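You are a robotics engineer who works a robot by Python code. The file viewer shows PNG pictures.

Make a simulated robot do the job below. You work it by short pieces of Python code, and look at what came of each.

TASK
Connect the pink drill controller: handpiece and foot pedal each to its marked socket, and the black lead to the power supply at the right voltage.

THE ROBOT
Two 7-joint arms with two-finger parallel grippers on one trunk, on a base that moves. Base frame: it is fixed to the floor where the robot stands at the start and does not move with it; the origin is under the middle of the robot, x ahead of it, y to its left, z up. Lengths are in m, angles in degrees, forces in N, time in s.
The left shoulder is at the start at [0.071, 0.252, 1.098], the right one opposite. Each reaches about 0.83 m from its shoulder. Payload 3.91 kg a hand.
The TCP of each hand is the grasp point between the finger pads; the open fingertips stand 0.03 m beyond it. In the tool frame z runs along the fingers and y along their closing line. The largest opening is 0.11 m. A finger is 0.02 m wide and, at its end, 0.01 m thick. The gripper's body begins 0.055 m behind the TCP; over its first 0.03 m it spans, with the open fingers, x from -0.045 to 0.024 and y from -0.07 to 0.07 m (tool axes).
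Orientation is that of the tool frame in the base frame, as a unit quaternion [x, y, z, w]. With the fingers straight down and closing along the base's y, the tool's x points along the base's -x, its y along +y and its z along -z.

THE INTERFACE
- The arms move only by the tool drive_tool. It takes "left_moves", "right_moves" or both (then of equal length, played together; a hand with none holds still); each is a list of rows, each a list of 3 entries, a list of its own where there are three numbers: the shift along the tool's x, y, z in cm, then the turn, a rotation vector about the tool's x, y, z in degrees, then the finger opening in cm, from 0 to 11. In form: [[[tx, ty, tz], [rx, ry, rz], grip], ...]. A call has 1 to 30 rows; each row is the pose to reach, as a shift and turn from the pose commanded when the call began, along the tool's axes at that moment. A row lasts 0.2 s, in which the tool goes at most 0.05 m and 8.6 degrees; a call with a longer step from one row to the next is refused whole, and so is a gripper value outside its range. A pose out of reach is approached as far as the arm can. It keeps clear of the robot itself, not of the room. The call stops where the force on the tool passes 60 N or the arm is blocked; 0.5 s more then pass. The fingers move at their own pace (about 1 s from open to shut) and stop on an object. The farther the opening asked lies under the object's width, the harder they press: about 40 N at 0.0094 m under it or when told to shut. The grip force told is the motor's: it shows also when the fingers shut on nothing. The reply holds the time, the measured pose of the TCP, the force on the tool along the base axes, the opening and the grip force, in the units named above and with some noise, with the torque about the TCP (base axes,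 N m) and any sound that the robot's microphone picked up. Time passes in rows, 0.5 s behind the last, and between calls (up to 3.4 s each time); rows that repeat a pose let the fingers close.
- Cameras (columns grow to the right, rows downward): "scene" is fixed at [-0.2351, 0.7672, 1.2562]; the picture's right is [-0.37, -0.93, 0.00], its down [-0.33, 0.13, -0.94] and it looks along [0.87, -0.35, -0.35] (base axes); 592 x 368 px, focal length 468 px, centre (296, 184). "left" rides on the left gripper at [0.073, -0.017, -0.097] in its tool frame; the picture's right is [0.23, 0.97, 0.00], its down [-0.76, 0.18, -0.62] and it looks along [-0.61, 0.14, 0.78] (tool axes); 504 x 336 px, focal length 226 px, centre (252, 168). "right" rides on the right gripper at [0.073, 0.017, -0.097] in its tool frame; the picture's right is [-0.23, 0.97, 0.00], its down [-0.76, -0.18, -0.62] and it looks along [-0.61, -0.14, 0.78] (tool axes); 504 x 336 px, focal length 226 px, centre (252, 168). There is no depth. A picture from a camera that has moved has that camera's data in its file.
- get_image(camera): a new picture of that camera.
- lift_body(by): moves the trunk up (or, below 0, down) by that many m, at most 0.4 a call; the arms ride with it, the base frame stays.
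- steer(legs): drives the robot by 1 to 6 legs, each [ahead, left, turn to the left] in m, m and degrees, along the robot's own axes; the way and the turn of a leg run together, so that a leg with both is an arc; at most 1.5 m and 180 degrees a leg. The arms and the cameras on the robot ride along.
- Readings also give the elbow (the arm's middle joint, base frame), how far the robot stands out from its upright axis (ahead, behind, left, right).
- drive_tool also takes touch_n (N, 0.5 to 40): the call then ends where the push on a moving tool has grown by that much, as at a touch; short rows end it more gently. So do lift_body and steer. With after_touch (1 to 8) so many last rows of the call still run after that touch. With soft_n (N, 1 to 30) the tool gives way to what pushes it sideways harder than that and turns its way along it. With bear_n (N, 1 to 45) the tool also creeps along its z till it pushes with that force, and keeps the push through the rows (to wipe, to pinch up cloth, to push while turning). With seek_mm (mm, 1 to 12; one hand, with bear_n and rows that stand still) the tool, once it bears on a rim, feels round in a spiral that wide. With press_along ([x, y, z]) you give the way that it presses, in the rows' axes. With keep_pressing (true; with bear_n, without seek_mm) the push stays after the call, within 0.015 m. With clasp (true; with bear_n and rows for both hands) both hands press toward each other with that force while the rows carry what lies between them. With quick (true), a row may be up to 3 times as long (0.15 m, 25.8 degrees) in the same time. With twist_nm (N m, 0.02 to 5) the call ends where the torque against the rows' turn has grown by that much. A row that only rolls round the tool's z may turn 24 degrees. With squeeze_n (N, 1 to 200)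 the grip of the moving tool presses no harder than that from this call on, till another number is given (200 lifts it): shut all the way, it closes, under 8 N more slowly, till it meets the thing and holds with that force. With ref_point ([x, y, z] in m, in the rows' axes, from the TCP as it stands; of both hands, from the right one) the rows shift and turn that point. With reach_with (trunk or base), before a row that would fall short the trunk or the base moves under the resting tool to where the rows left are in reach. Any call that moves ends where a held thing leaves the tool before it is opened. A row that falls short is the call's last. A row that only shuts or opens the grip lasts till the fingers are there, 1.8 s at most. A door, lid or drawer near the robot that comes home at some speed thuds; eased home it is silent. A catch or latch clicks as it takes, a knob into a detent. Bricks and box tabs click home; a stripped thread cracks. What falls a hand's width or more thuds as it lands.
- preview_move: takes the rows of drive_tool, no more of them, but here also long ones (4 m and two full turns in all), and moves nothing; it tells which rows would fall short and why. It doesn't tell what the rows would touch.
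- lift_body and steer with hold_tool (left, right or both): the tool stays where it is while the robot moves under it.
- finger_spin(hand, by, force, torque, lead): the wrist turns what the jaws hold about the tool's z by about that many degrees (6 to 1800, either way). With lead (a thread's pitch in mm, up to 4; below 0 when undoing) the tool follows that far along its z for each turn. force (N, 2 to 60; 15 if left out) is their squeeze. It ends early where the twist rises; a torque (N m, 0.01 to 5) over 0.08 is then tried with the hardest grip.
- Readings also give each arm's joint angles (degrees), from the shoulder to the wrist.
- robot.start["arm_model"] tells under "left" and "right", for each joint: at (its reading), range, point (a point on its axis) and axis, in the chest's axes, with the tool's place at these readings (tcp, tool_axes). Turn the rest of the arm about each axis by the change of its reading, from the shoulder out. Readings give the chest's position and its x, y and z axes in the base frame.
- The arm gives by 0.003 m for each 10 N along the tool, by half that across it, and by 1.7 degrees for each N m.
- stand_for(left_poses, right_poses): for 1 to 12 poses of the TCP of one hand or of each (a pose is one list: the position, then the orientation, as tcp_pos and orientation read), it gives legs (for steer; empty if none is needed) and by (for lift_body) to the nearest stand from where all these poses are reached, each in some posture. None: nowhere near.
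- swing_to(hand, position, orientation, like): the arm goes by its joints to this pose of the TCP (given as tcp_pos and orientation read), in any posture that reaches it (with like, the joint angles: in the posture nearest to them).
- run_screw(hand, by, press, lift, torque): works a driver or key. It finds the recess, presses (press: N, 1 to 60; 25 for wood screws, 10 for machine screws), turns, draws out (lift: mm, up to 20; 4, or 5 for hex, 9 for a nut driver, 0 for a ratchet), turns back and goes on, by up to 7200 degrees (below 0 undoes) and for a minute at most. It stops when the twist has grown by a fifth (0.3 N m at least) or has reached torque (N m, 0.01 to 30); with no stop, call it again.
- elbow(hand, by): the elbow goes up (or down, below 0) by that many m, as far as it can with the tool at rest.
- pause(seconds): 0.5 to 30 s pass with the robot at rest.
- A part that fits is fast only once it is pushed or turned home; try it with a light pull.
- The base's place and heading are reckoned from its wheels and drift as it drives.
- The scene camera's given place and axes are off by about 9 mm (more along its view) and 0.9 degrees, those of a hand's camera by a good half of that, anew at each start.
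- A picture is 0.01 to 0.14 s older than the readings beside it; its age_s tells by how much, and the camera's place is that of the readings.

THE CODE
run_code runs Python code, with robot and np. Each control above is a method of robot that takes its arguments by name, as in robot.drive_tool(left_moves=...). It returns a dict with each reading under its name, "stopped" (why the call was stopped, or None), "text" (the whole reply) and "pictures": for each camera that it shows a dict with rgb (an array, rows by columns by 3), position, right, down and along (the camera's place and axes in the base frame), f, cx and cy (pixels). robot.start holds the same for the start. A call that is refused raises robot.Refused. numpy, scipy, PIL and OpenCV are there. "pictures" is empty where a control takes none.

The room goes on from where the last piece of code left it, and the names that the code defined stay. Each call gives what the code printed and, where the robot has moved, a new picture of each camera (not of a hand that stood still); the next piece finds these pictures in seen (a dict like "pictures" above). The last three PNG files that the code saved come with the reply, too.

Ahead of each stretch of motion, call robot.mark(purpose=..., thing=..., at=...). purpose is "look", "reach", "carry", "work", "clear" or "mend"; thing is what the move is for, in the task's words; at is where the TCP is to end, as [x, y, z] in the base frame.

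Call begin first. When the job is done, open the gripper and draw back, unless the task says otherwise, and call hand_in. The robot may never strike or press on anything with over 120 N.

Request:
begin()

```text
The code runs in /workdir/runs/start0.
time: 0.0
left_tcp_pos: [0.2808, 0.3965, 1.0983]
left_orientation: [0.001, 1.0, 0.0, 0.0]
left_force: [0.6, -0.3, -0.1]
left_wrist_torque: [-0.01, 0.02, 0.01]
left_opening: 0.1099
left_grip_force: 0.1
left_joint angles: [61.0, 121.0, -5.9, 131.6, 128.3, -92.0, 31.9]
left_elbow: [0.0098, 0.5382, 1.2598]
right_tcp_pos: [0.2983, 0.0146, 1.1459]
right_orientation: [-0.001, 1.0, 0.001, 0.0]
right_force: [0.6, -0.5, -0.6]
right_wrist_torque: [0.01, -0.02, -0.01]
right_opening: 0.1101
right_grip_force: 0.1
right_joint angles: [140.7, 6.7, -64.7, 108.5, -60.3, 107.5, -68.8]
right_elbow: [0.3799, -0.266, 1.2279]
trunk travel left (down, up): [-0.363, 0.152]
robot x, y, heading: [-0.0, 0.0012, 0.3]
stands out: [0.453, 0.303, 0.62, 0.334]
chest position: [0.0547, -0.0001, 1.1081]
chest axes: [[0.867, 0.0, -0.4984], [0.0, 1.0, 0.0], [0.4984, 0.0, 0.867]]
at 0 s; pictures: scene, right, left
```

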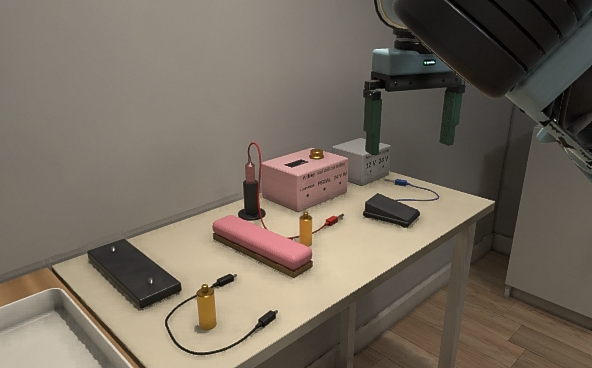

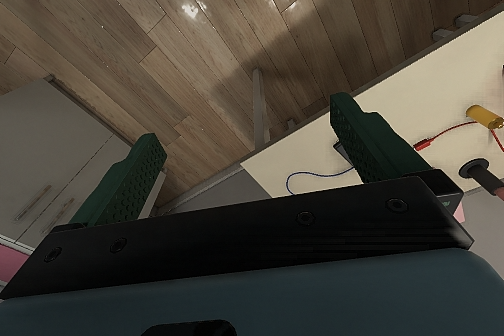

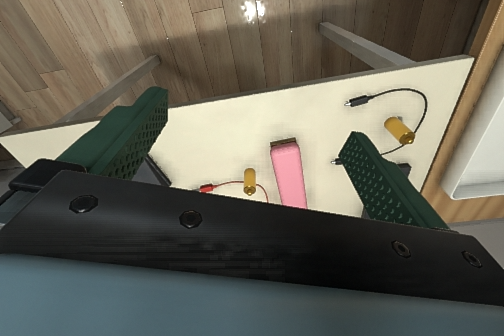

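```python
from PIL import Image
import numpy as np, json
s=robot.start
print(s.keys())
for k,v in s['pictures'].items():
    print(k,{a:(b if a!='rgb' else b.shape) for a,b in v.items()})
print(s['arm_model'])
def up(rgb,box,k,name):
    im=Image.fromarray(rgb).crop(box); im=im.resize((im.width*k,im.height*k),Image.LANCZOS); im.save(name)
up(s['pictures']['scene']['rgb'],(220,120,460,260),6,'a.png')
up(s['pictures']['scene']['rgb'],(60,200,340,368),5,'b.png')
up(s['pictures']['left']['rgb'],(0,0,504,336),3,'c.png')
```

```text
dict_keys(['stopped', 'text', 'time', 'left_tcp_pos', 'left_orientation', 'left_force', 'left_wrist_torque', 'left_opening', 'left_grip_force', 'left_joint angles', 'left_elbow', 'right_tcp_pos', 'right_orientation', 'right_force', 'right_wrist_torque', 'right_opening', 'right_grip_force', 'right_joint angles', 'right_elbow', 'trunk travel left (down, up)', 'robot x, y, heading', 'stands out', 'chest position', 'chest axes', 'pictures', 'arm_model'])
scene {'position': array([-0.2351,  0.7672,  1.2562]), 'right': array([-0.3694, -0.9293,  0.    ]), 'down': array([-0.3288,  0.1307, -0.9353]), 'along': array([ 0.8692, -0.3455, -0.3538]), 'f': 468.4, 'cx': 296.0, 'cy': 184.0, 'age_s': 0.017, 'rgb': (368, 592, 3)}
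right {'position': array([0.2252, 0.0321, 1.2428]), 'right': array([0.2277, 0.9737, 0.0022]), 'down': array([ 0.7619, -0.1795,  0.6224]), 'along': array([ 0.6064, -0.1401, -0.7827]), 'f': 226.3, 'cx': 252.0, 'cy': 168.0, 'age_s': 0.036, 'rgb': (336, 504, 3)}
left {'position': array([0.2074, 0.3784, 1.1935]), 'right': array([-0.2247,  0.9745, -0.0011]), 'down': array([0.7618, 0.1763, 0.6233]), 'along': array([ 0.6075,  0.1392, -0.782 ]), 'f': 226.3, 'cx': 252.0, 'cy': 168.0, 'age_s': 0.033, 'rgb': (336, 504, 3)}
{'left': {'at': [60.98, 120.96, -5.94, 131.61, 128.32, -92.01, 31.89], 'range': [[-66.0, 170.0], [-23.0, 147.0], [-147.0, 147.0], [2.0, 144.0], [-164.0, 164.0], [-115.0, 115.0], [-172.0, 172.0]], 'point': [[0.02, 0.182, 0.0], [0.02, 0.252, 0.0], [-0.0249, 0.3376, 0.0249], [-0.1129, 0.539, 0.1079], [-0.0413, 0.5072, 0.1744], [0.1086, 0.3966, 0.2689], [0.136, 0.3966, 0.2212]], 'axis': [[0.0, -1.0, 0.0], [0.4852, 0.0, 0.8744], [0.4498, -0.8576, -0.2496], [0.6956, 0.5116, -0.5044], [-0.7175, 0.5296, -0.4524], [-0.4593, -0.8481, -0.2642], [-0.4981, -0.0004, 0.8671]], 'slides': [False, False, False, False, False, False, False], 'tcp': [0.2033, 0.3967, 0.1041], 'tool_axes': [[-0.8671, 0.0019, -0.4981], [0.0014, 1.0, 0.0013], [0.4981, 0.0004, -0.8671]]}, 'right': {'at': [140.67, 6.69, -64.72, 108.48, -60.31, 107.54, -68.78], 'range': [[-66.0, 170.0], [-23.0, 147.0], [-147.0, 147.0], [2.0, 144.0], [-164.0, 164.0], [-115.0, 115.0], [-172.0, 172.0]], 'point': [[0.02, -0.182, 0.0], [0.02, -0.252, 0.0], [0.0829, -0.2636, 0.0767], [0.2216, -0.2638, 0.2662], [0.1928, -0.1712, 0.3003], [0.0989, 0.0144, 0.3192], [0.1263, 0.0145, 0.2715]], 'axis': [[0.0, -1.0, 0.0], [0.7735, 0.0, -0.6338], [0.6295, -0.1164, 0.7682], [-0.7309, -0.4242, 0.5347], [-0.4496, 0.8886, 0.0904], [-0.8081, -0.3615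, -0.4651], [0.4985, 0.0012, -0.8669]], 'slides': [False, False, False, False, False, False, False], 'tcp': [0.1936, 0.0146, 0.1545], 'tool_axes': [[-0.8669, 0.0005, -0.4985], [-0.0002, 1.0, 0.0012], [0.4985, 0.0012, -0.8669]]}}
at 0 s; pictures: a.png, b.png, c.png
```

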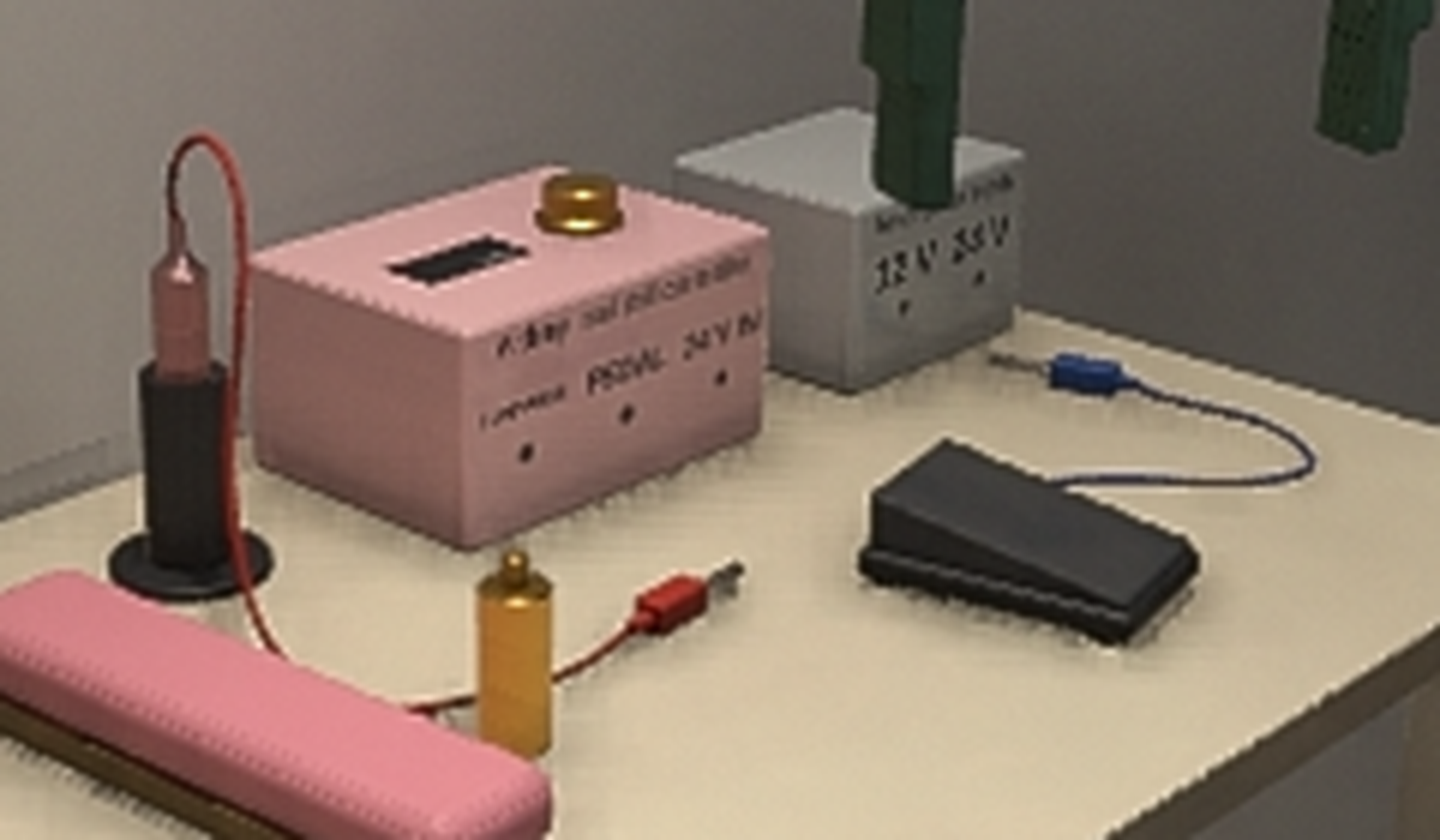

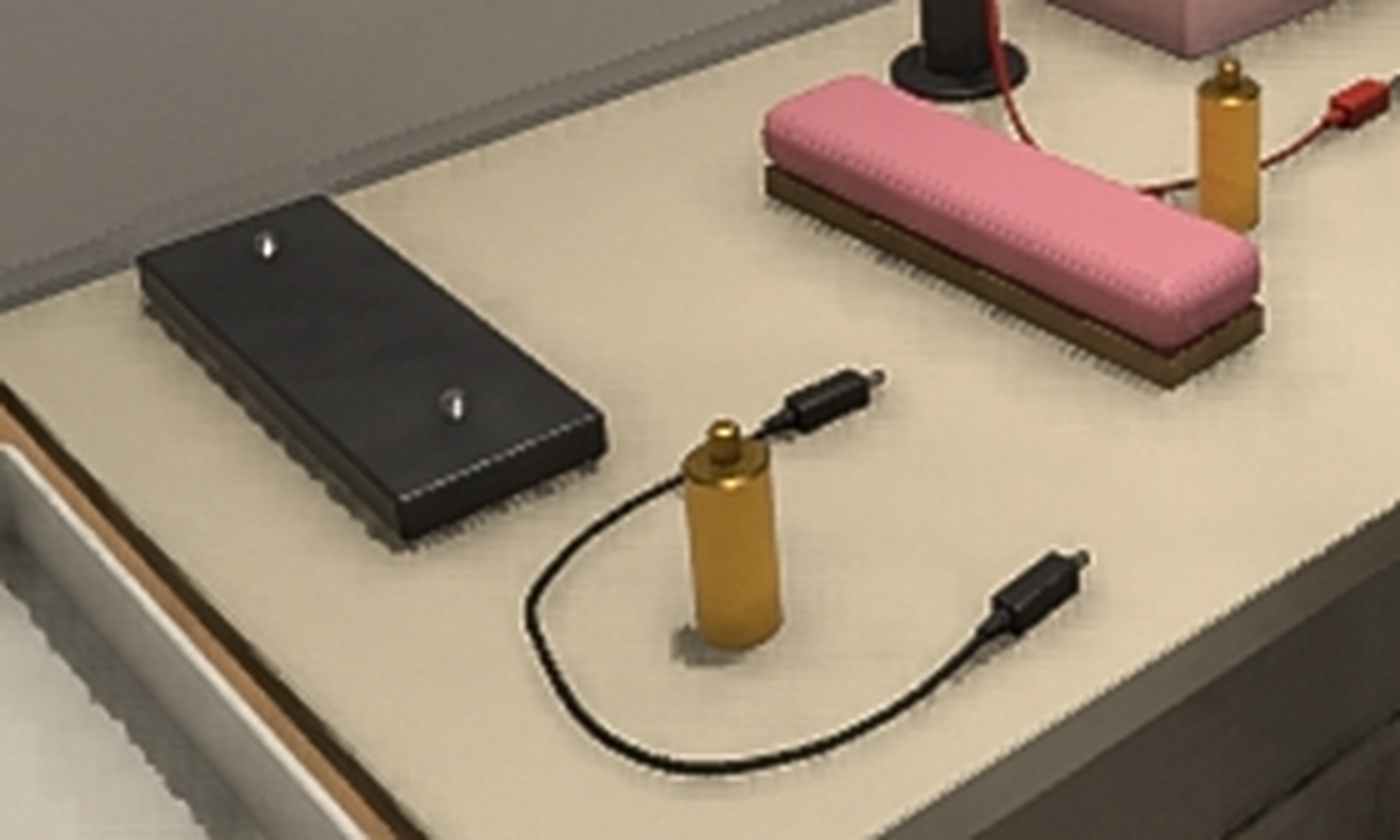

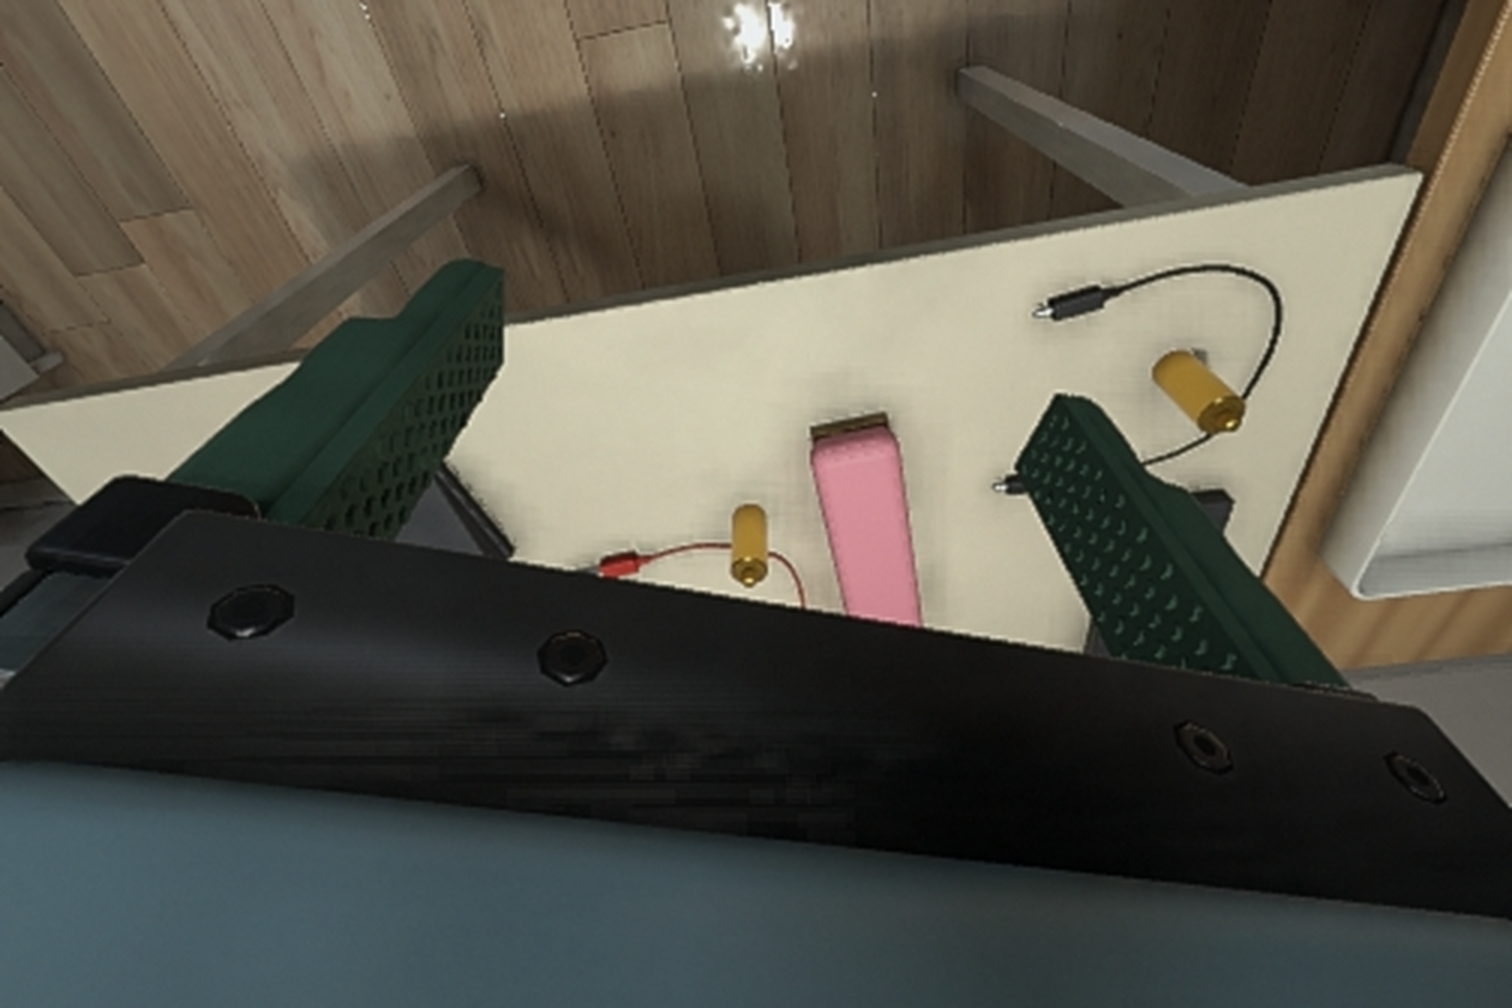

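```python
import cv2
from scipy.spatial.transform import Rotation as R
def grab(cam,n=8):
    ps=[]
    for i in range(n):
        r=robot.get_image(camera=cam)
        p=r['pictures'][cam] if 'pictures' in r else r
        ps.append(p)
    q=dict(ps[-1]); q['rgb']=np.clip(np.mean([p['rgb'].astype(float) for p in ps],0),0,255).round().astype(np.uint8)
    for k in ['position','right','down','along']:
        q[k]=np.mean([p[k] for p in ps],0)
    return q
r=robot.get_image(camera='scene'); print(r.keys(), r['text'][:600])
S0=grab('scene');L0=grab('left');R0=grab('right')
def ray(p,u,v):
    d=p['along']+p['right']*(u-p['cx'])/p['f']+p['down']*(v-p['cy'])/p['f']; return np.array(p['position']),d/np.linalg.norm(d)
def onz(p,u,v,z):
    o,d=ray(p,u,v); return o+d*(z-o[2])/d[2]
def proj(p,X):
    d=np.array(X)-p['position']; return np.array([p['cx']+p['f']*d@p['right']/(d@p['along']),p['cy']+p['f']*d@p['down']/(d@p['along'])])
def tri(*obs):
    A=np.zeros((3,3));b=np.zeros(3);rs=[]
    for p,u,v in obs:
        o,d=ray(p,u,v);M=np.eye(3)-np.outer(d,d);A+=M;b+=M@o;rs.append((o,M))
    X=np.linalg.solve(A,b); return X,[np.linalg.norm(M@(X-o)) for o,M in rs]
up(S0['rgb'],(250,130,400,220),10,'a.png')
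up(R0['rgb'],(230,0,504,240),5,'b.png')
up(S0['rgb'],(0,0,592,368),3,'c.png')
```

```text
dict_keys(['stopped', 'text', 'taken', 'pictures']) taken
at 0 s; pictures: a.png, b.png, c.png
```

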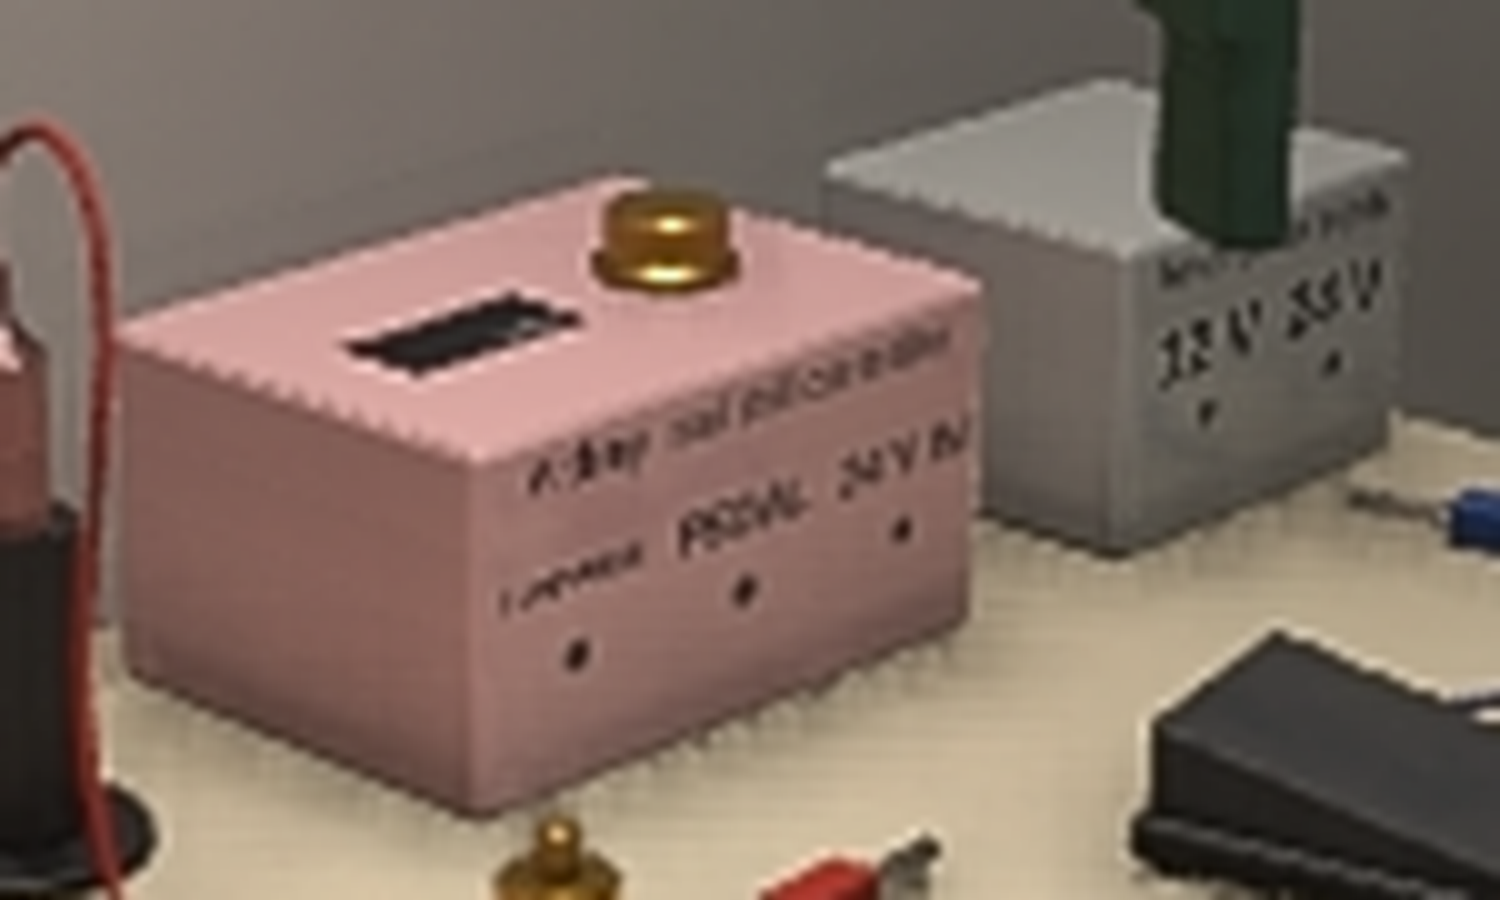

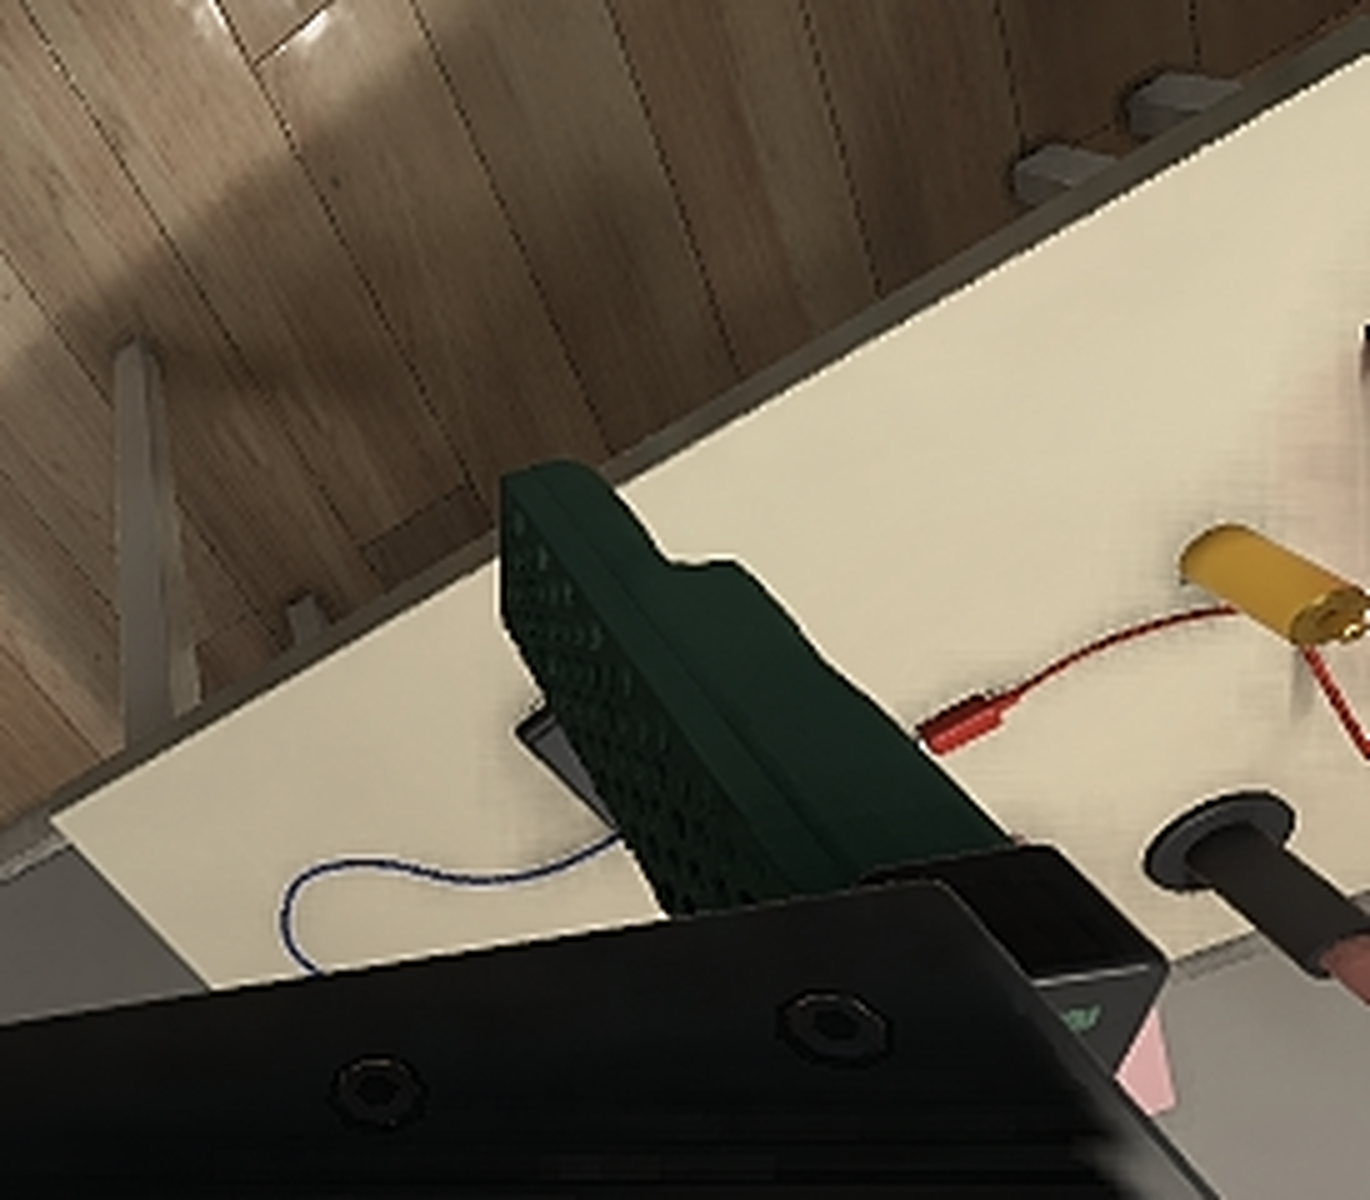

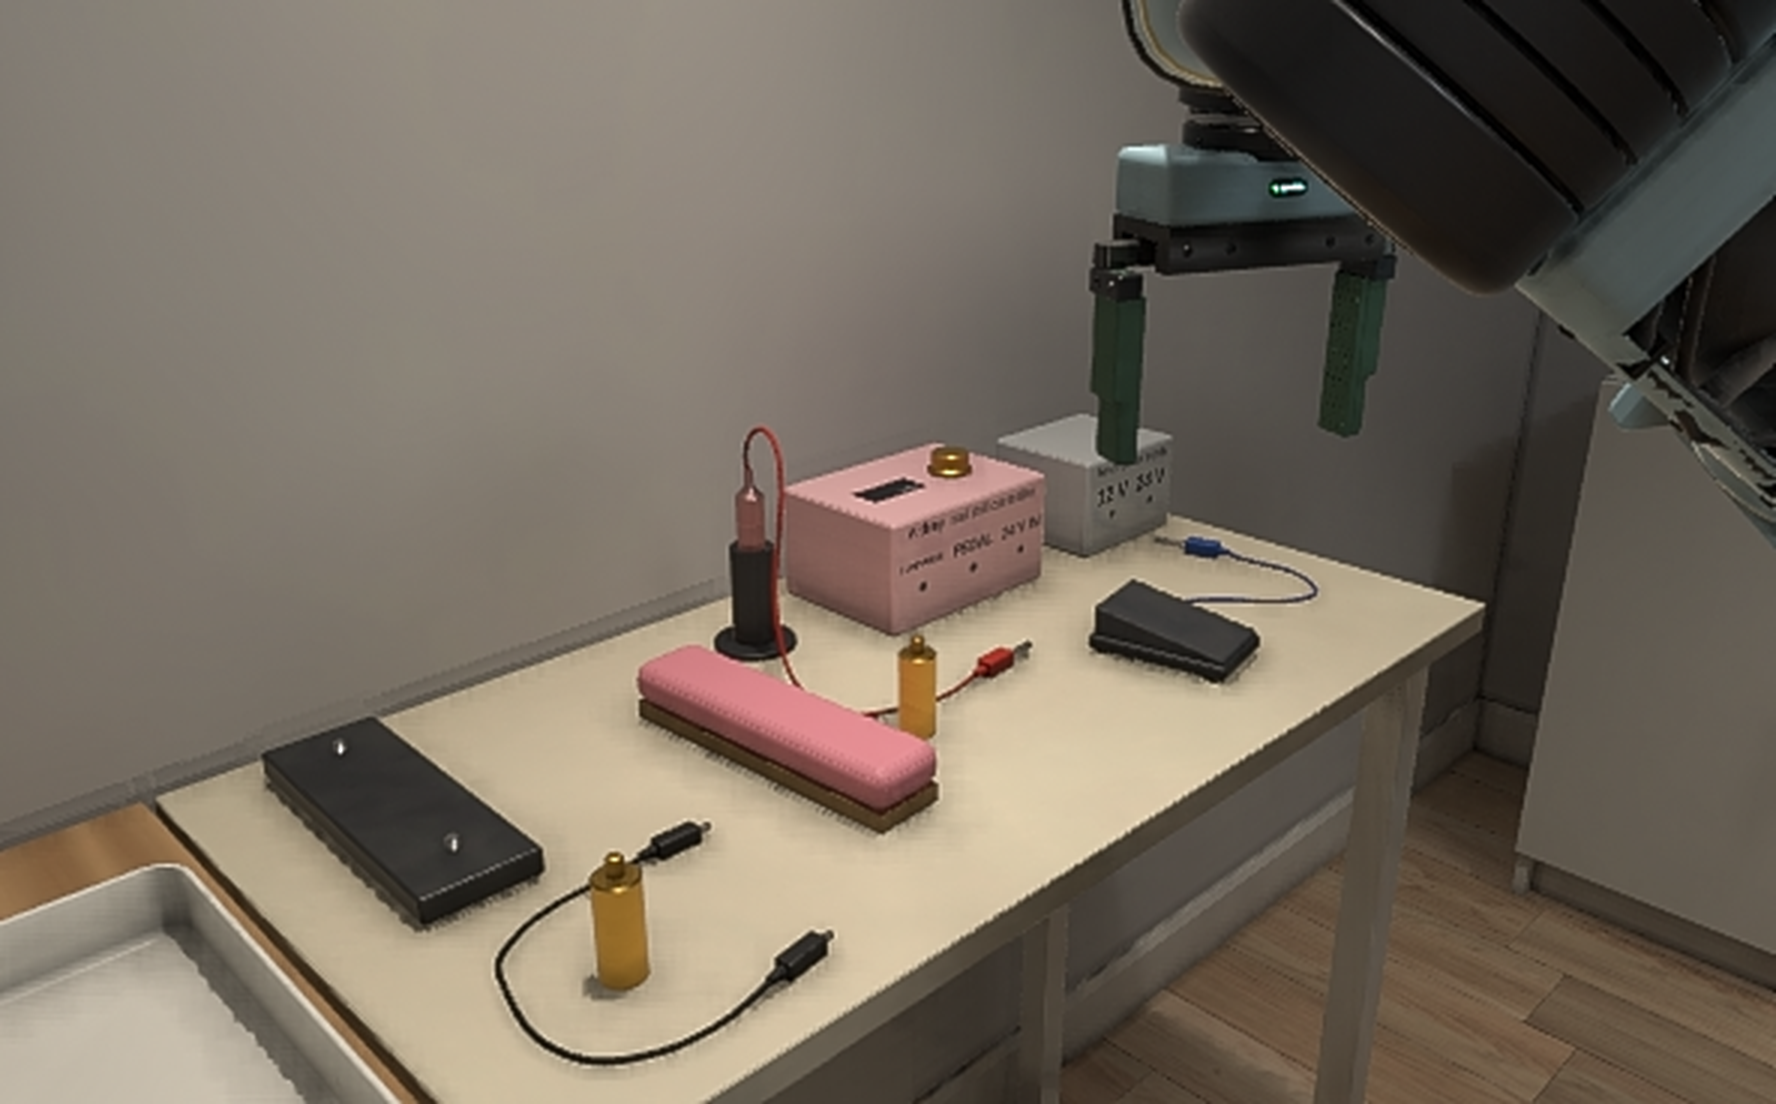

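```python
np.set_printoptions(precision=4,suppress=True)
print('bottle1 top',tri((S0,614/3,858/3),(L0,1231/3,424/3)))
print('bottle2 top',tri((S0,918/3,640/3),(L0,750/3,579/3),(R0,230+1355/5,628/5)))
print('black plug A',tri((S0,802/3,955/3),(L0,1078/3,301/3)))
print('black tip A',tri((S0,831/3,935/3),(L0,1036/3,313/3)))
print('black tip B',tri((S0,708/3,826/3),(L0,995/3,487/3)))
print('red plug',tri((S0,995/3,661/3),(L0,620/3,565/3),(R0,230+960/5,724/5)))
print('table corner',tri((S0,1484/3,604/3),(R0,230+50/5,820/5)))
print('table corner',tri((S0,1484/3,604/3),(L0,0,410/3)))
print('rest corner',tri((S0,884/3,831/3),(L0,886/3,414/3)))
```

```text
bottle1 top (array([0.3421, 0.6746, 0.8819]), [np.float64(0.004254458612028368), np.float64(0.004254458612028205)])
bottle2 top (array([0.5256, 0.4419, 0.8725]), [np.float64(0.009493745865893886), np.float64(0.00632363203101212), np.float64(0.007818202254649655)])
black plug A (array([0.3144, 0.5911, 0.8239]), [np.float64(0.003777305607674684), np.float64(0.0037773056076745625)])
black tip A (array([0.3265, 0.5719, 0.8225]), [np.float64(0.0035551886257261475), np.float64(0.003555188625726094)])
black tip B (array([0.4475, 0.6038, 0.823 ]), [np.float64(0.003817579362197605), np.float64(0.0038175793621976935)])
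red plug (array([0.5896, 0.3527, 0.8132]), [np.float64(0.010602542614067654), np.float64(0.005502615730498217), np.float64(0.009380648379811552)])
table corner (array([ 0.5485, -0.0663,  0.814 ]), [np.float64(0.008882804240431677), np.float64(0.008882804240431514)])
table corner (array([ 0.5124, -0.0161,  0.8417]), [np.float64(0.0007047968024160561), np.float64(0.0007047968024161238)])
rest corner (array([0.4095, 0.5109, 0.8214]), [np.float64(0.003019702630185474), np.float64(0.003019702630185194)])
at 0 s; pictures: none, as the robot has not moved
```

```python
from PIL import ImageDraw
def topdown(p,z,x0,x1,y0,y1,res,name,grid=0.05):
    W=int((y1-y0)/res);H=int((x1-x0)/res)
    ys=y1-np.arange(W)*res; xs=x1-np.arange(H)*res
    Y,X=np.meshgrid(ys,xs); P=np.stack([X,Y,np.full_like(X,z)],-1)-p['position']
    a=P@p['along']; u=p['cx']+p['f']*(P@p['right'])/a-0.5; v=p['cy']+p['f']*(P@p['down'])/a-0.5
    im=cv2.remap(p['rgb'],u.astype(np.float32),v.astype(np.float32),cv2.INTER_CUBIC)
    im=Image.fromarray(im);d=ImageDraw.Draw(im)
    if grid:
      for x in np.arange(np.ceil(x0/grid)*grid,x1,grid):
        d.line([(0,(x1-x)/res),(W,(x1-x)/res)],fill=(0,160,255),width=1); d.text((2,(x1-x)/res),'%.2f'%x,fill=(255,255,0))
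      for y in np.arange(np.ceil(y0/grid)*grid,y1,grid):
        d.line([((y1-y)/res,0),((y1-y)/res,H)],fill=(0,160,255),width=1); d.text(((y1-y)/res+2,2),'%.2f'%y,fill=(255,255,0))
    im.save(name)
topdown(S0,0.812,0.15,1.05,-0.15,0.9,0.00075,'a.png')
topdown(L0,0.812,0.15,1.05,-0.15,0.9,0.00075,'b.png')
topdown(R0,0.812,0.15,1.05,-0.15,0.9,0.00075,'c.png')
for n,(u,v) in dict(c1=(297.5,211.7),c2=(346.7,192.5),c3=(262.7,197.7),s1=(361.5,185.8),s2=(389,175.5)).items(): print(n,onz(S0,u,v,0.812))
```

```text
c1 [0.6863 0.3972 0.812 ]
c2 [0.7512 0.2356 0.812 ]
c3 [0.7973 0.446  0.812 ]
s1 [0.7794 0.1769 0.812 ]
s2 [0.8223 0.0651 0.812 ]
at 0 s; pictures: a.png, b.png, c.png
```

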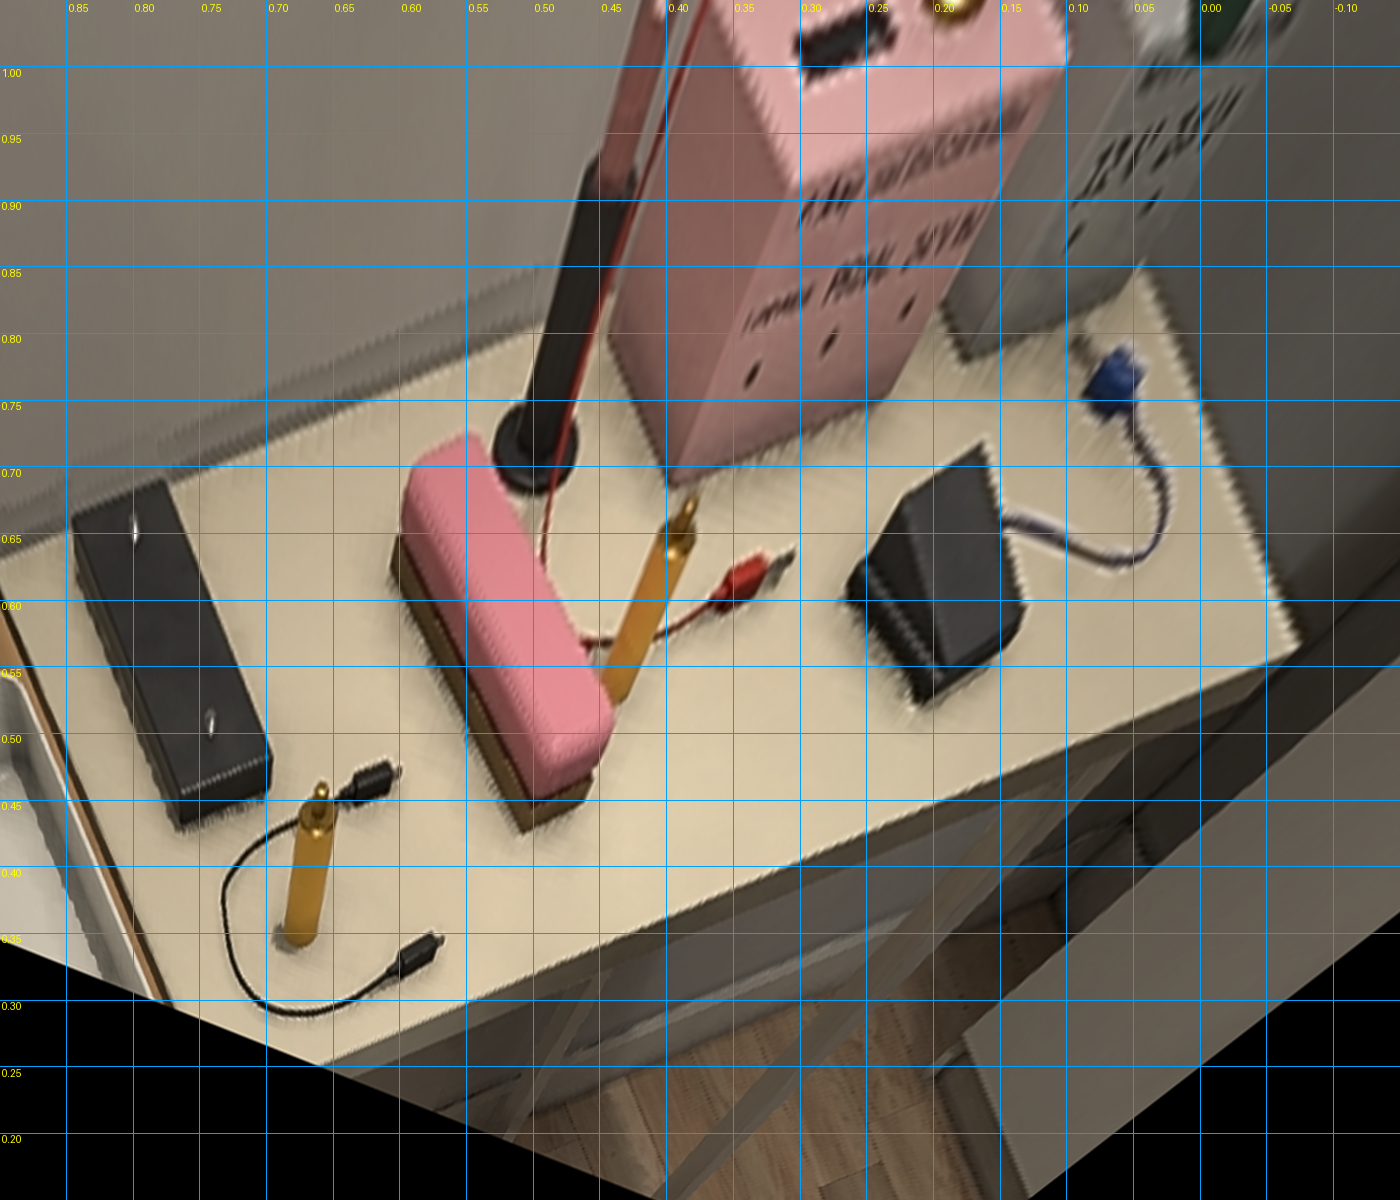

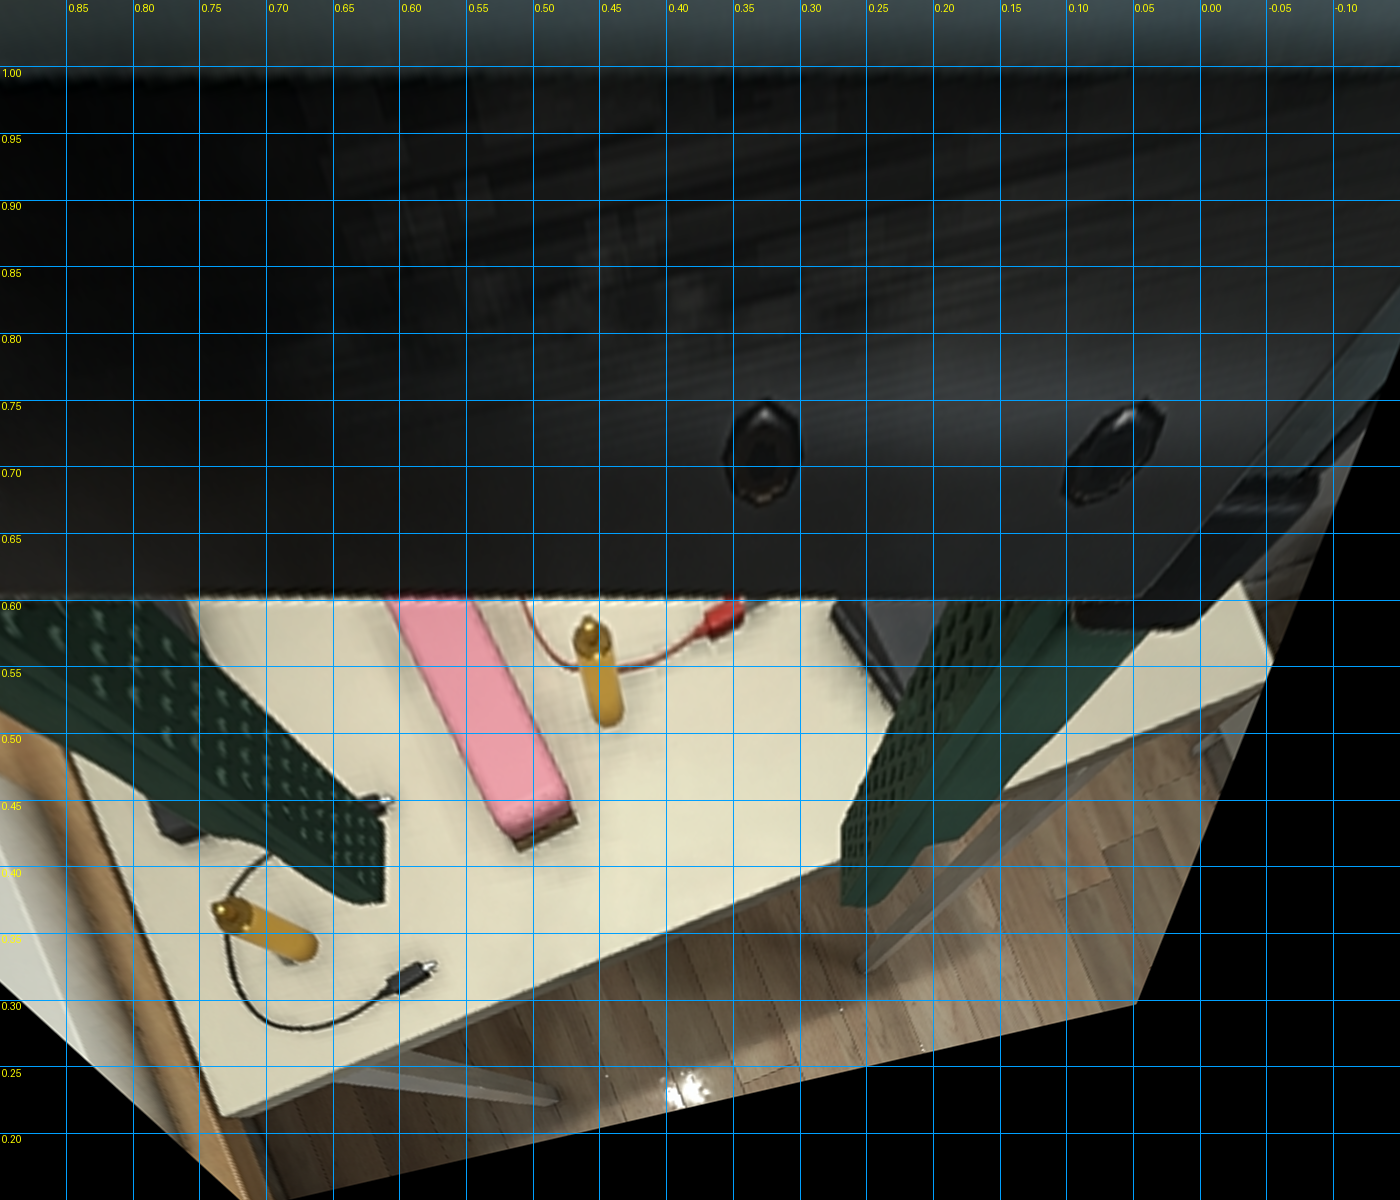

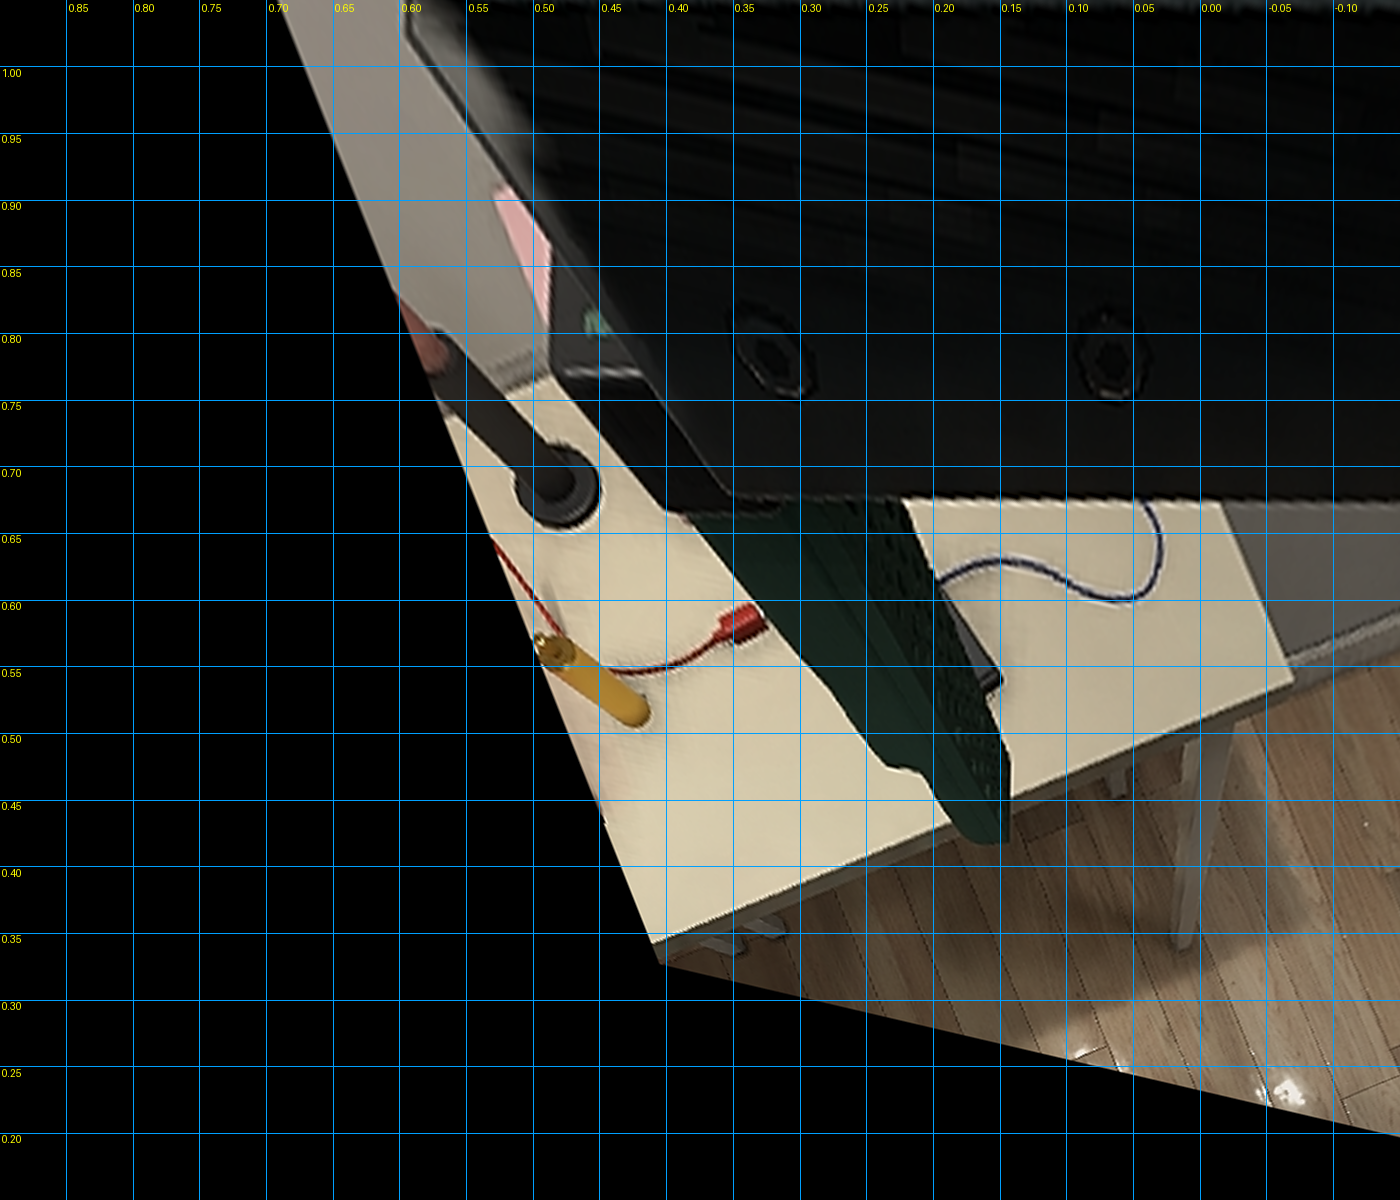

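```python
def pose(r,h): return np.array(r[h+'_tcp_pos']),R.from_quat(r[h+'_orientation']).as_matrix()
def overlay(p,segs,k,name,box=None,pts=()):
    box=box or (0,0,p['rgb'].shape[1],p['rgb'].shape[0])
    im=Image.fromarray(p['rgb']).crop(box); im=im.resize((im.width*k,im.height*k),Image.BICUBIC); d=ImageDraw.Draw(im)
    for a,b in segs:
        A=(proj(p,a)-box[:2])*k;B=(proj(p,b)-box[:2])*k; d.line([tuple(A),tuple(B)],fill=(255,255,0),width=1)
    for a in pts:
        A=(proj(p,a)-box[:2])*k; d.line([(A[0]-6,A[1]),(A[0]+6,A[1])],fill=(0,255,255)); d.line([(A[0],A[1]-6),(A[0],A[1]+6)],fill=(0,255,255))
    im.save(name); return im
def fing(P,M,op):
    segs=[]
    for sg in(1,-1):
        c=[np.array([x,sg*y,0.03]) for x,y in[(0.01,op/2),(-0.01,op/2),(-0.01,op/2+0.01),(0.01,op/2+0.01)]]
        for i in range(4):
            segs.append((P+M@c[i],P+M@c[(i+1)%4])); segs.append((P+M@c[i],P+M@(c[i]-[0,0,0.06])))
    return segs
def gam(p,g=0.6):
    q=dict(p); q['rgb']=(255*(p['rgb']/255.)**g).astype(np.uint8); return q
overlay(gam(L0),fing(*pose(s,'left'),0.11),4,'a.png',(40,60,460,260))
overlay(gam(R0),fing(*pose(s,'right'),0.11),4,'b.png',(40,60,460,260))
overlay(gam(S0),fing(*pose(s,'right'),0.11),10,'c.png',(350,60,480,170))
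for h,p in(('left',L0),('right',R0)):
    P,M=pose(s,h); print(M.T@(p['position']-P),M.T@p['right'],M.T@p['down'],M.T@p['along'])
def Rtool(yaw,tilt=0):
    # fingers down, tool -x along heading yaw; tilt>0 points the fingers forward
    return (R.from_euler('z',yaw,degrees=True)*R.from_euler('y',-tilt,degrees=True)*R.from_quat([0,1,0,0])).as_matrix()
def PQ(p,M): return [float(x) for x in p]+[float(x) for x in R.from_matrix(M).as_quat()]
for tilt in (0,15):
    lp=[PQ([0.59,0.345,0.84],Rtool(-55,0)),PQ([0.67,0.36,0.875],Rtool(23,0)),PQ([0.32,0.59,0.84],Rtool(-55,tilt)),PQ([0.72,0.25,0.875],Rtool(23,tilt))]
    rp=[PQ([0.74,0.07,0.84],Rtool(35,tilt)),PQ([0.70,0.305,0.875],Rtool(23,tilt)),PQ([0.79,0.085,0.875],Rtool(23,tilt))]
    print(robot.stand_for(left_poses=lp,right_poses=rp)['text'])
```

```text
[ 0.0734 -0.0182 -0.0952] [0.2266 0.974  0.0011] [-0.7614  0.1778 -0.6233] [-0.6072  0.1404  0.782 ]
[ 0.0731  0.0178 -0.0969] [-0.2296  0.9732 -0.0003] [-0.7615 -0.1798 -0.6228] [-0.6061 -0.1429  0.7824]
legs: [[0.3, 0.15, 0.0], [0.0, 0.0, 15.0]]
by: 0.1
legs: [[0.225, 0.075, 0.0], [0.0, 0.0, 15.0]]
by: 0.0
at 0 s; pictures: scene, a.png, b.png, c.png
```

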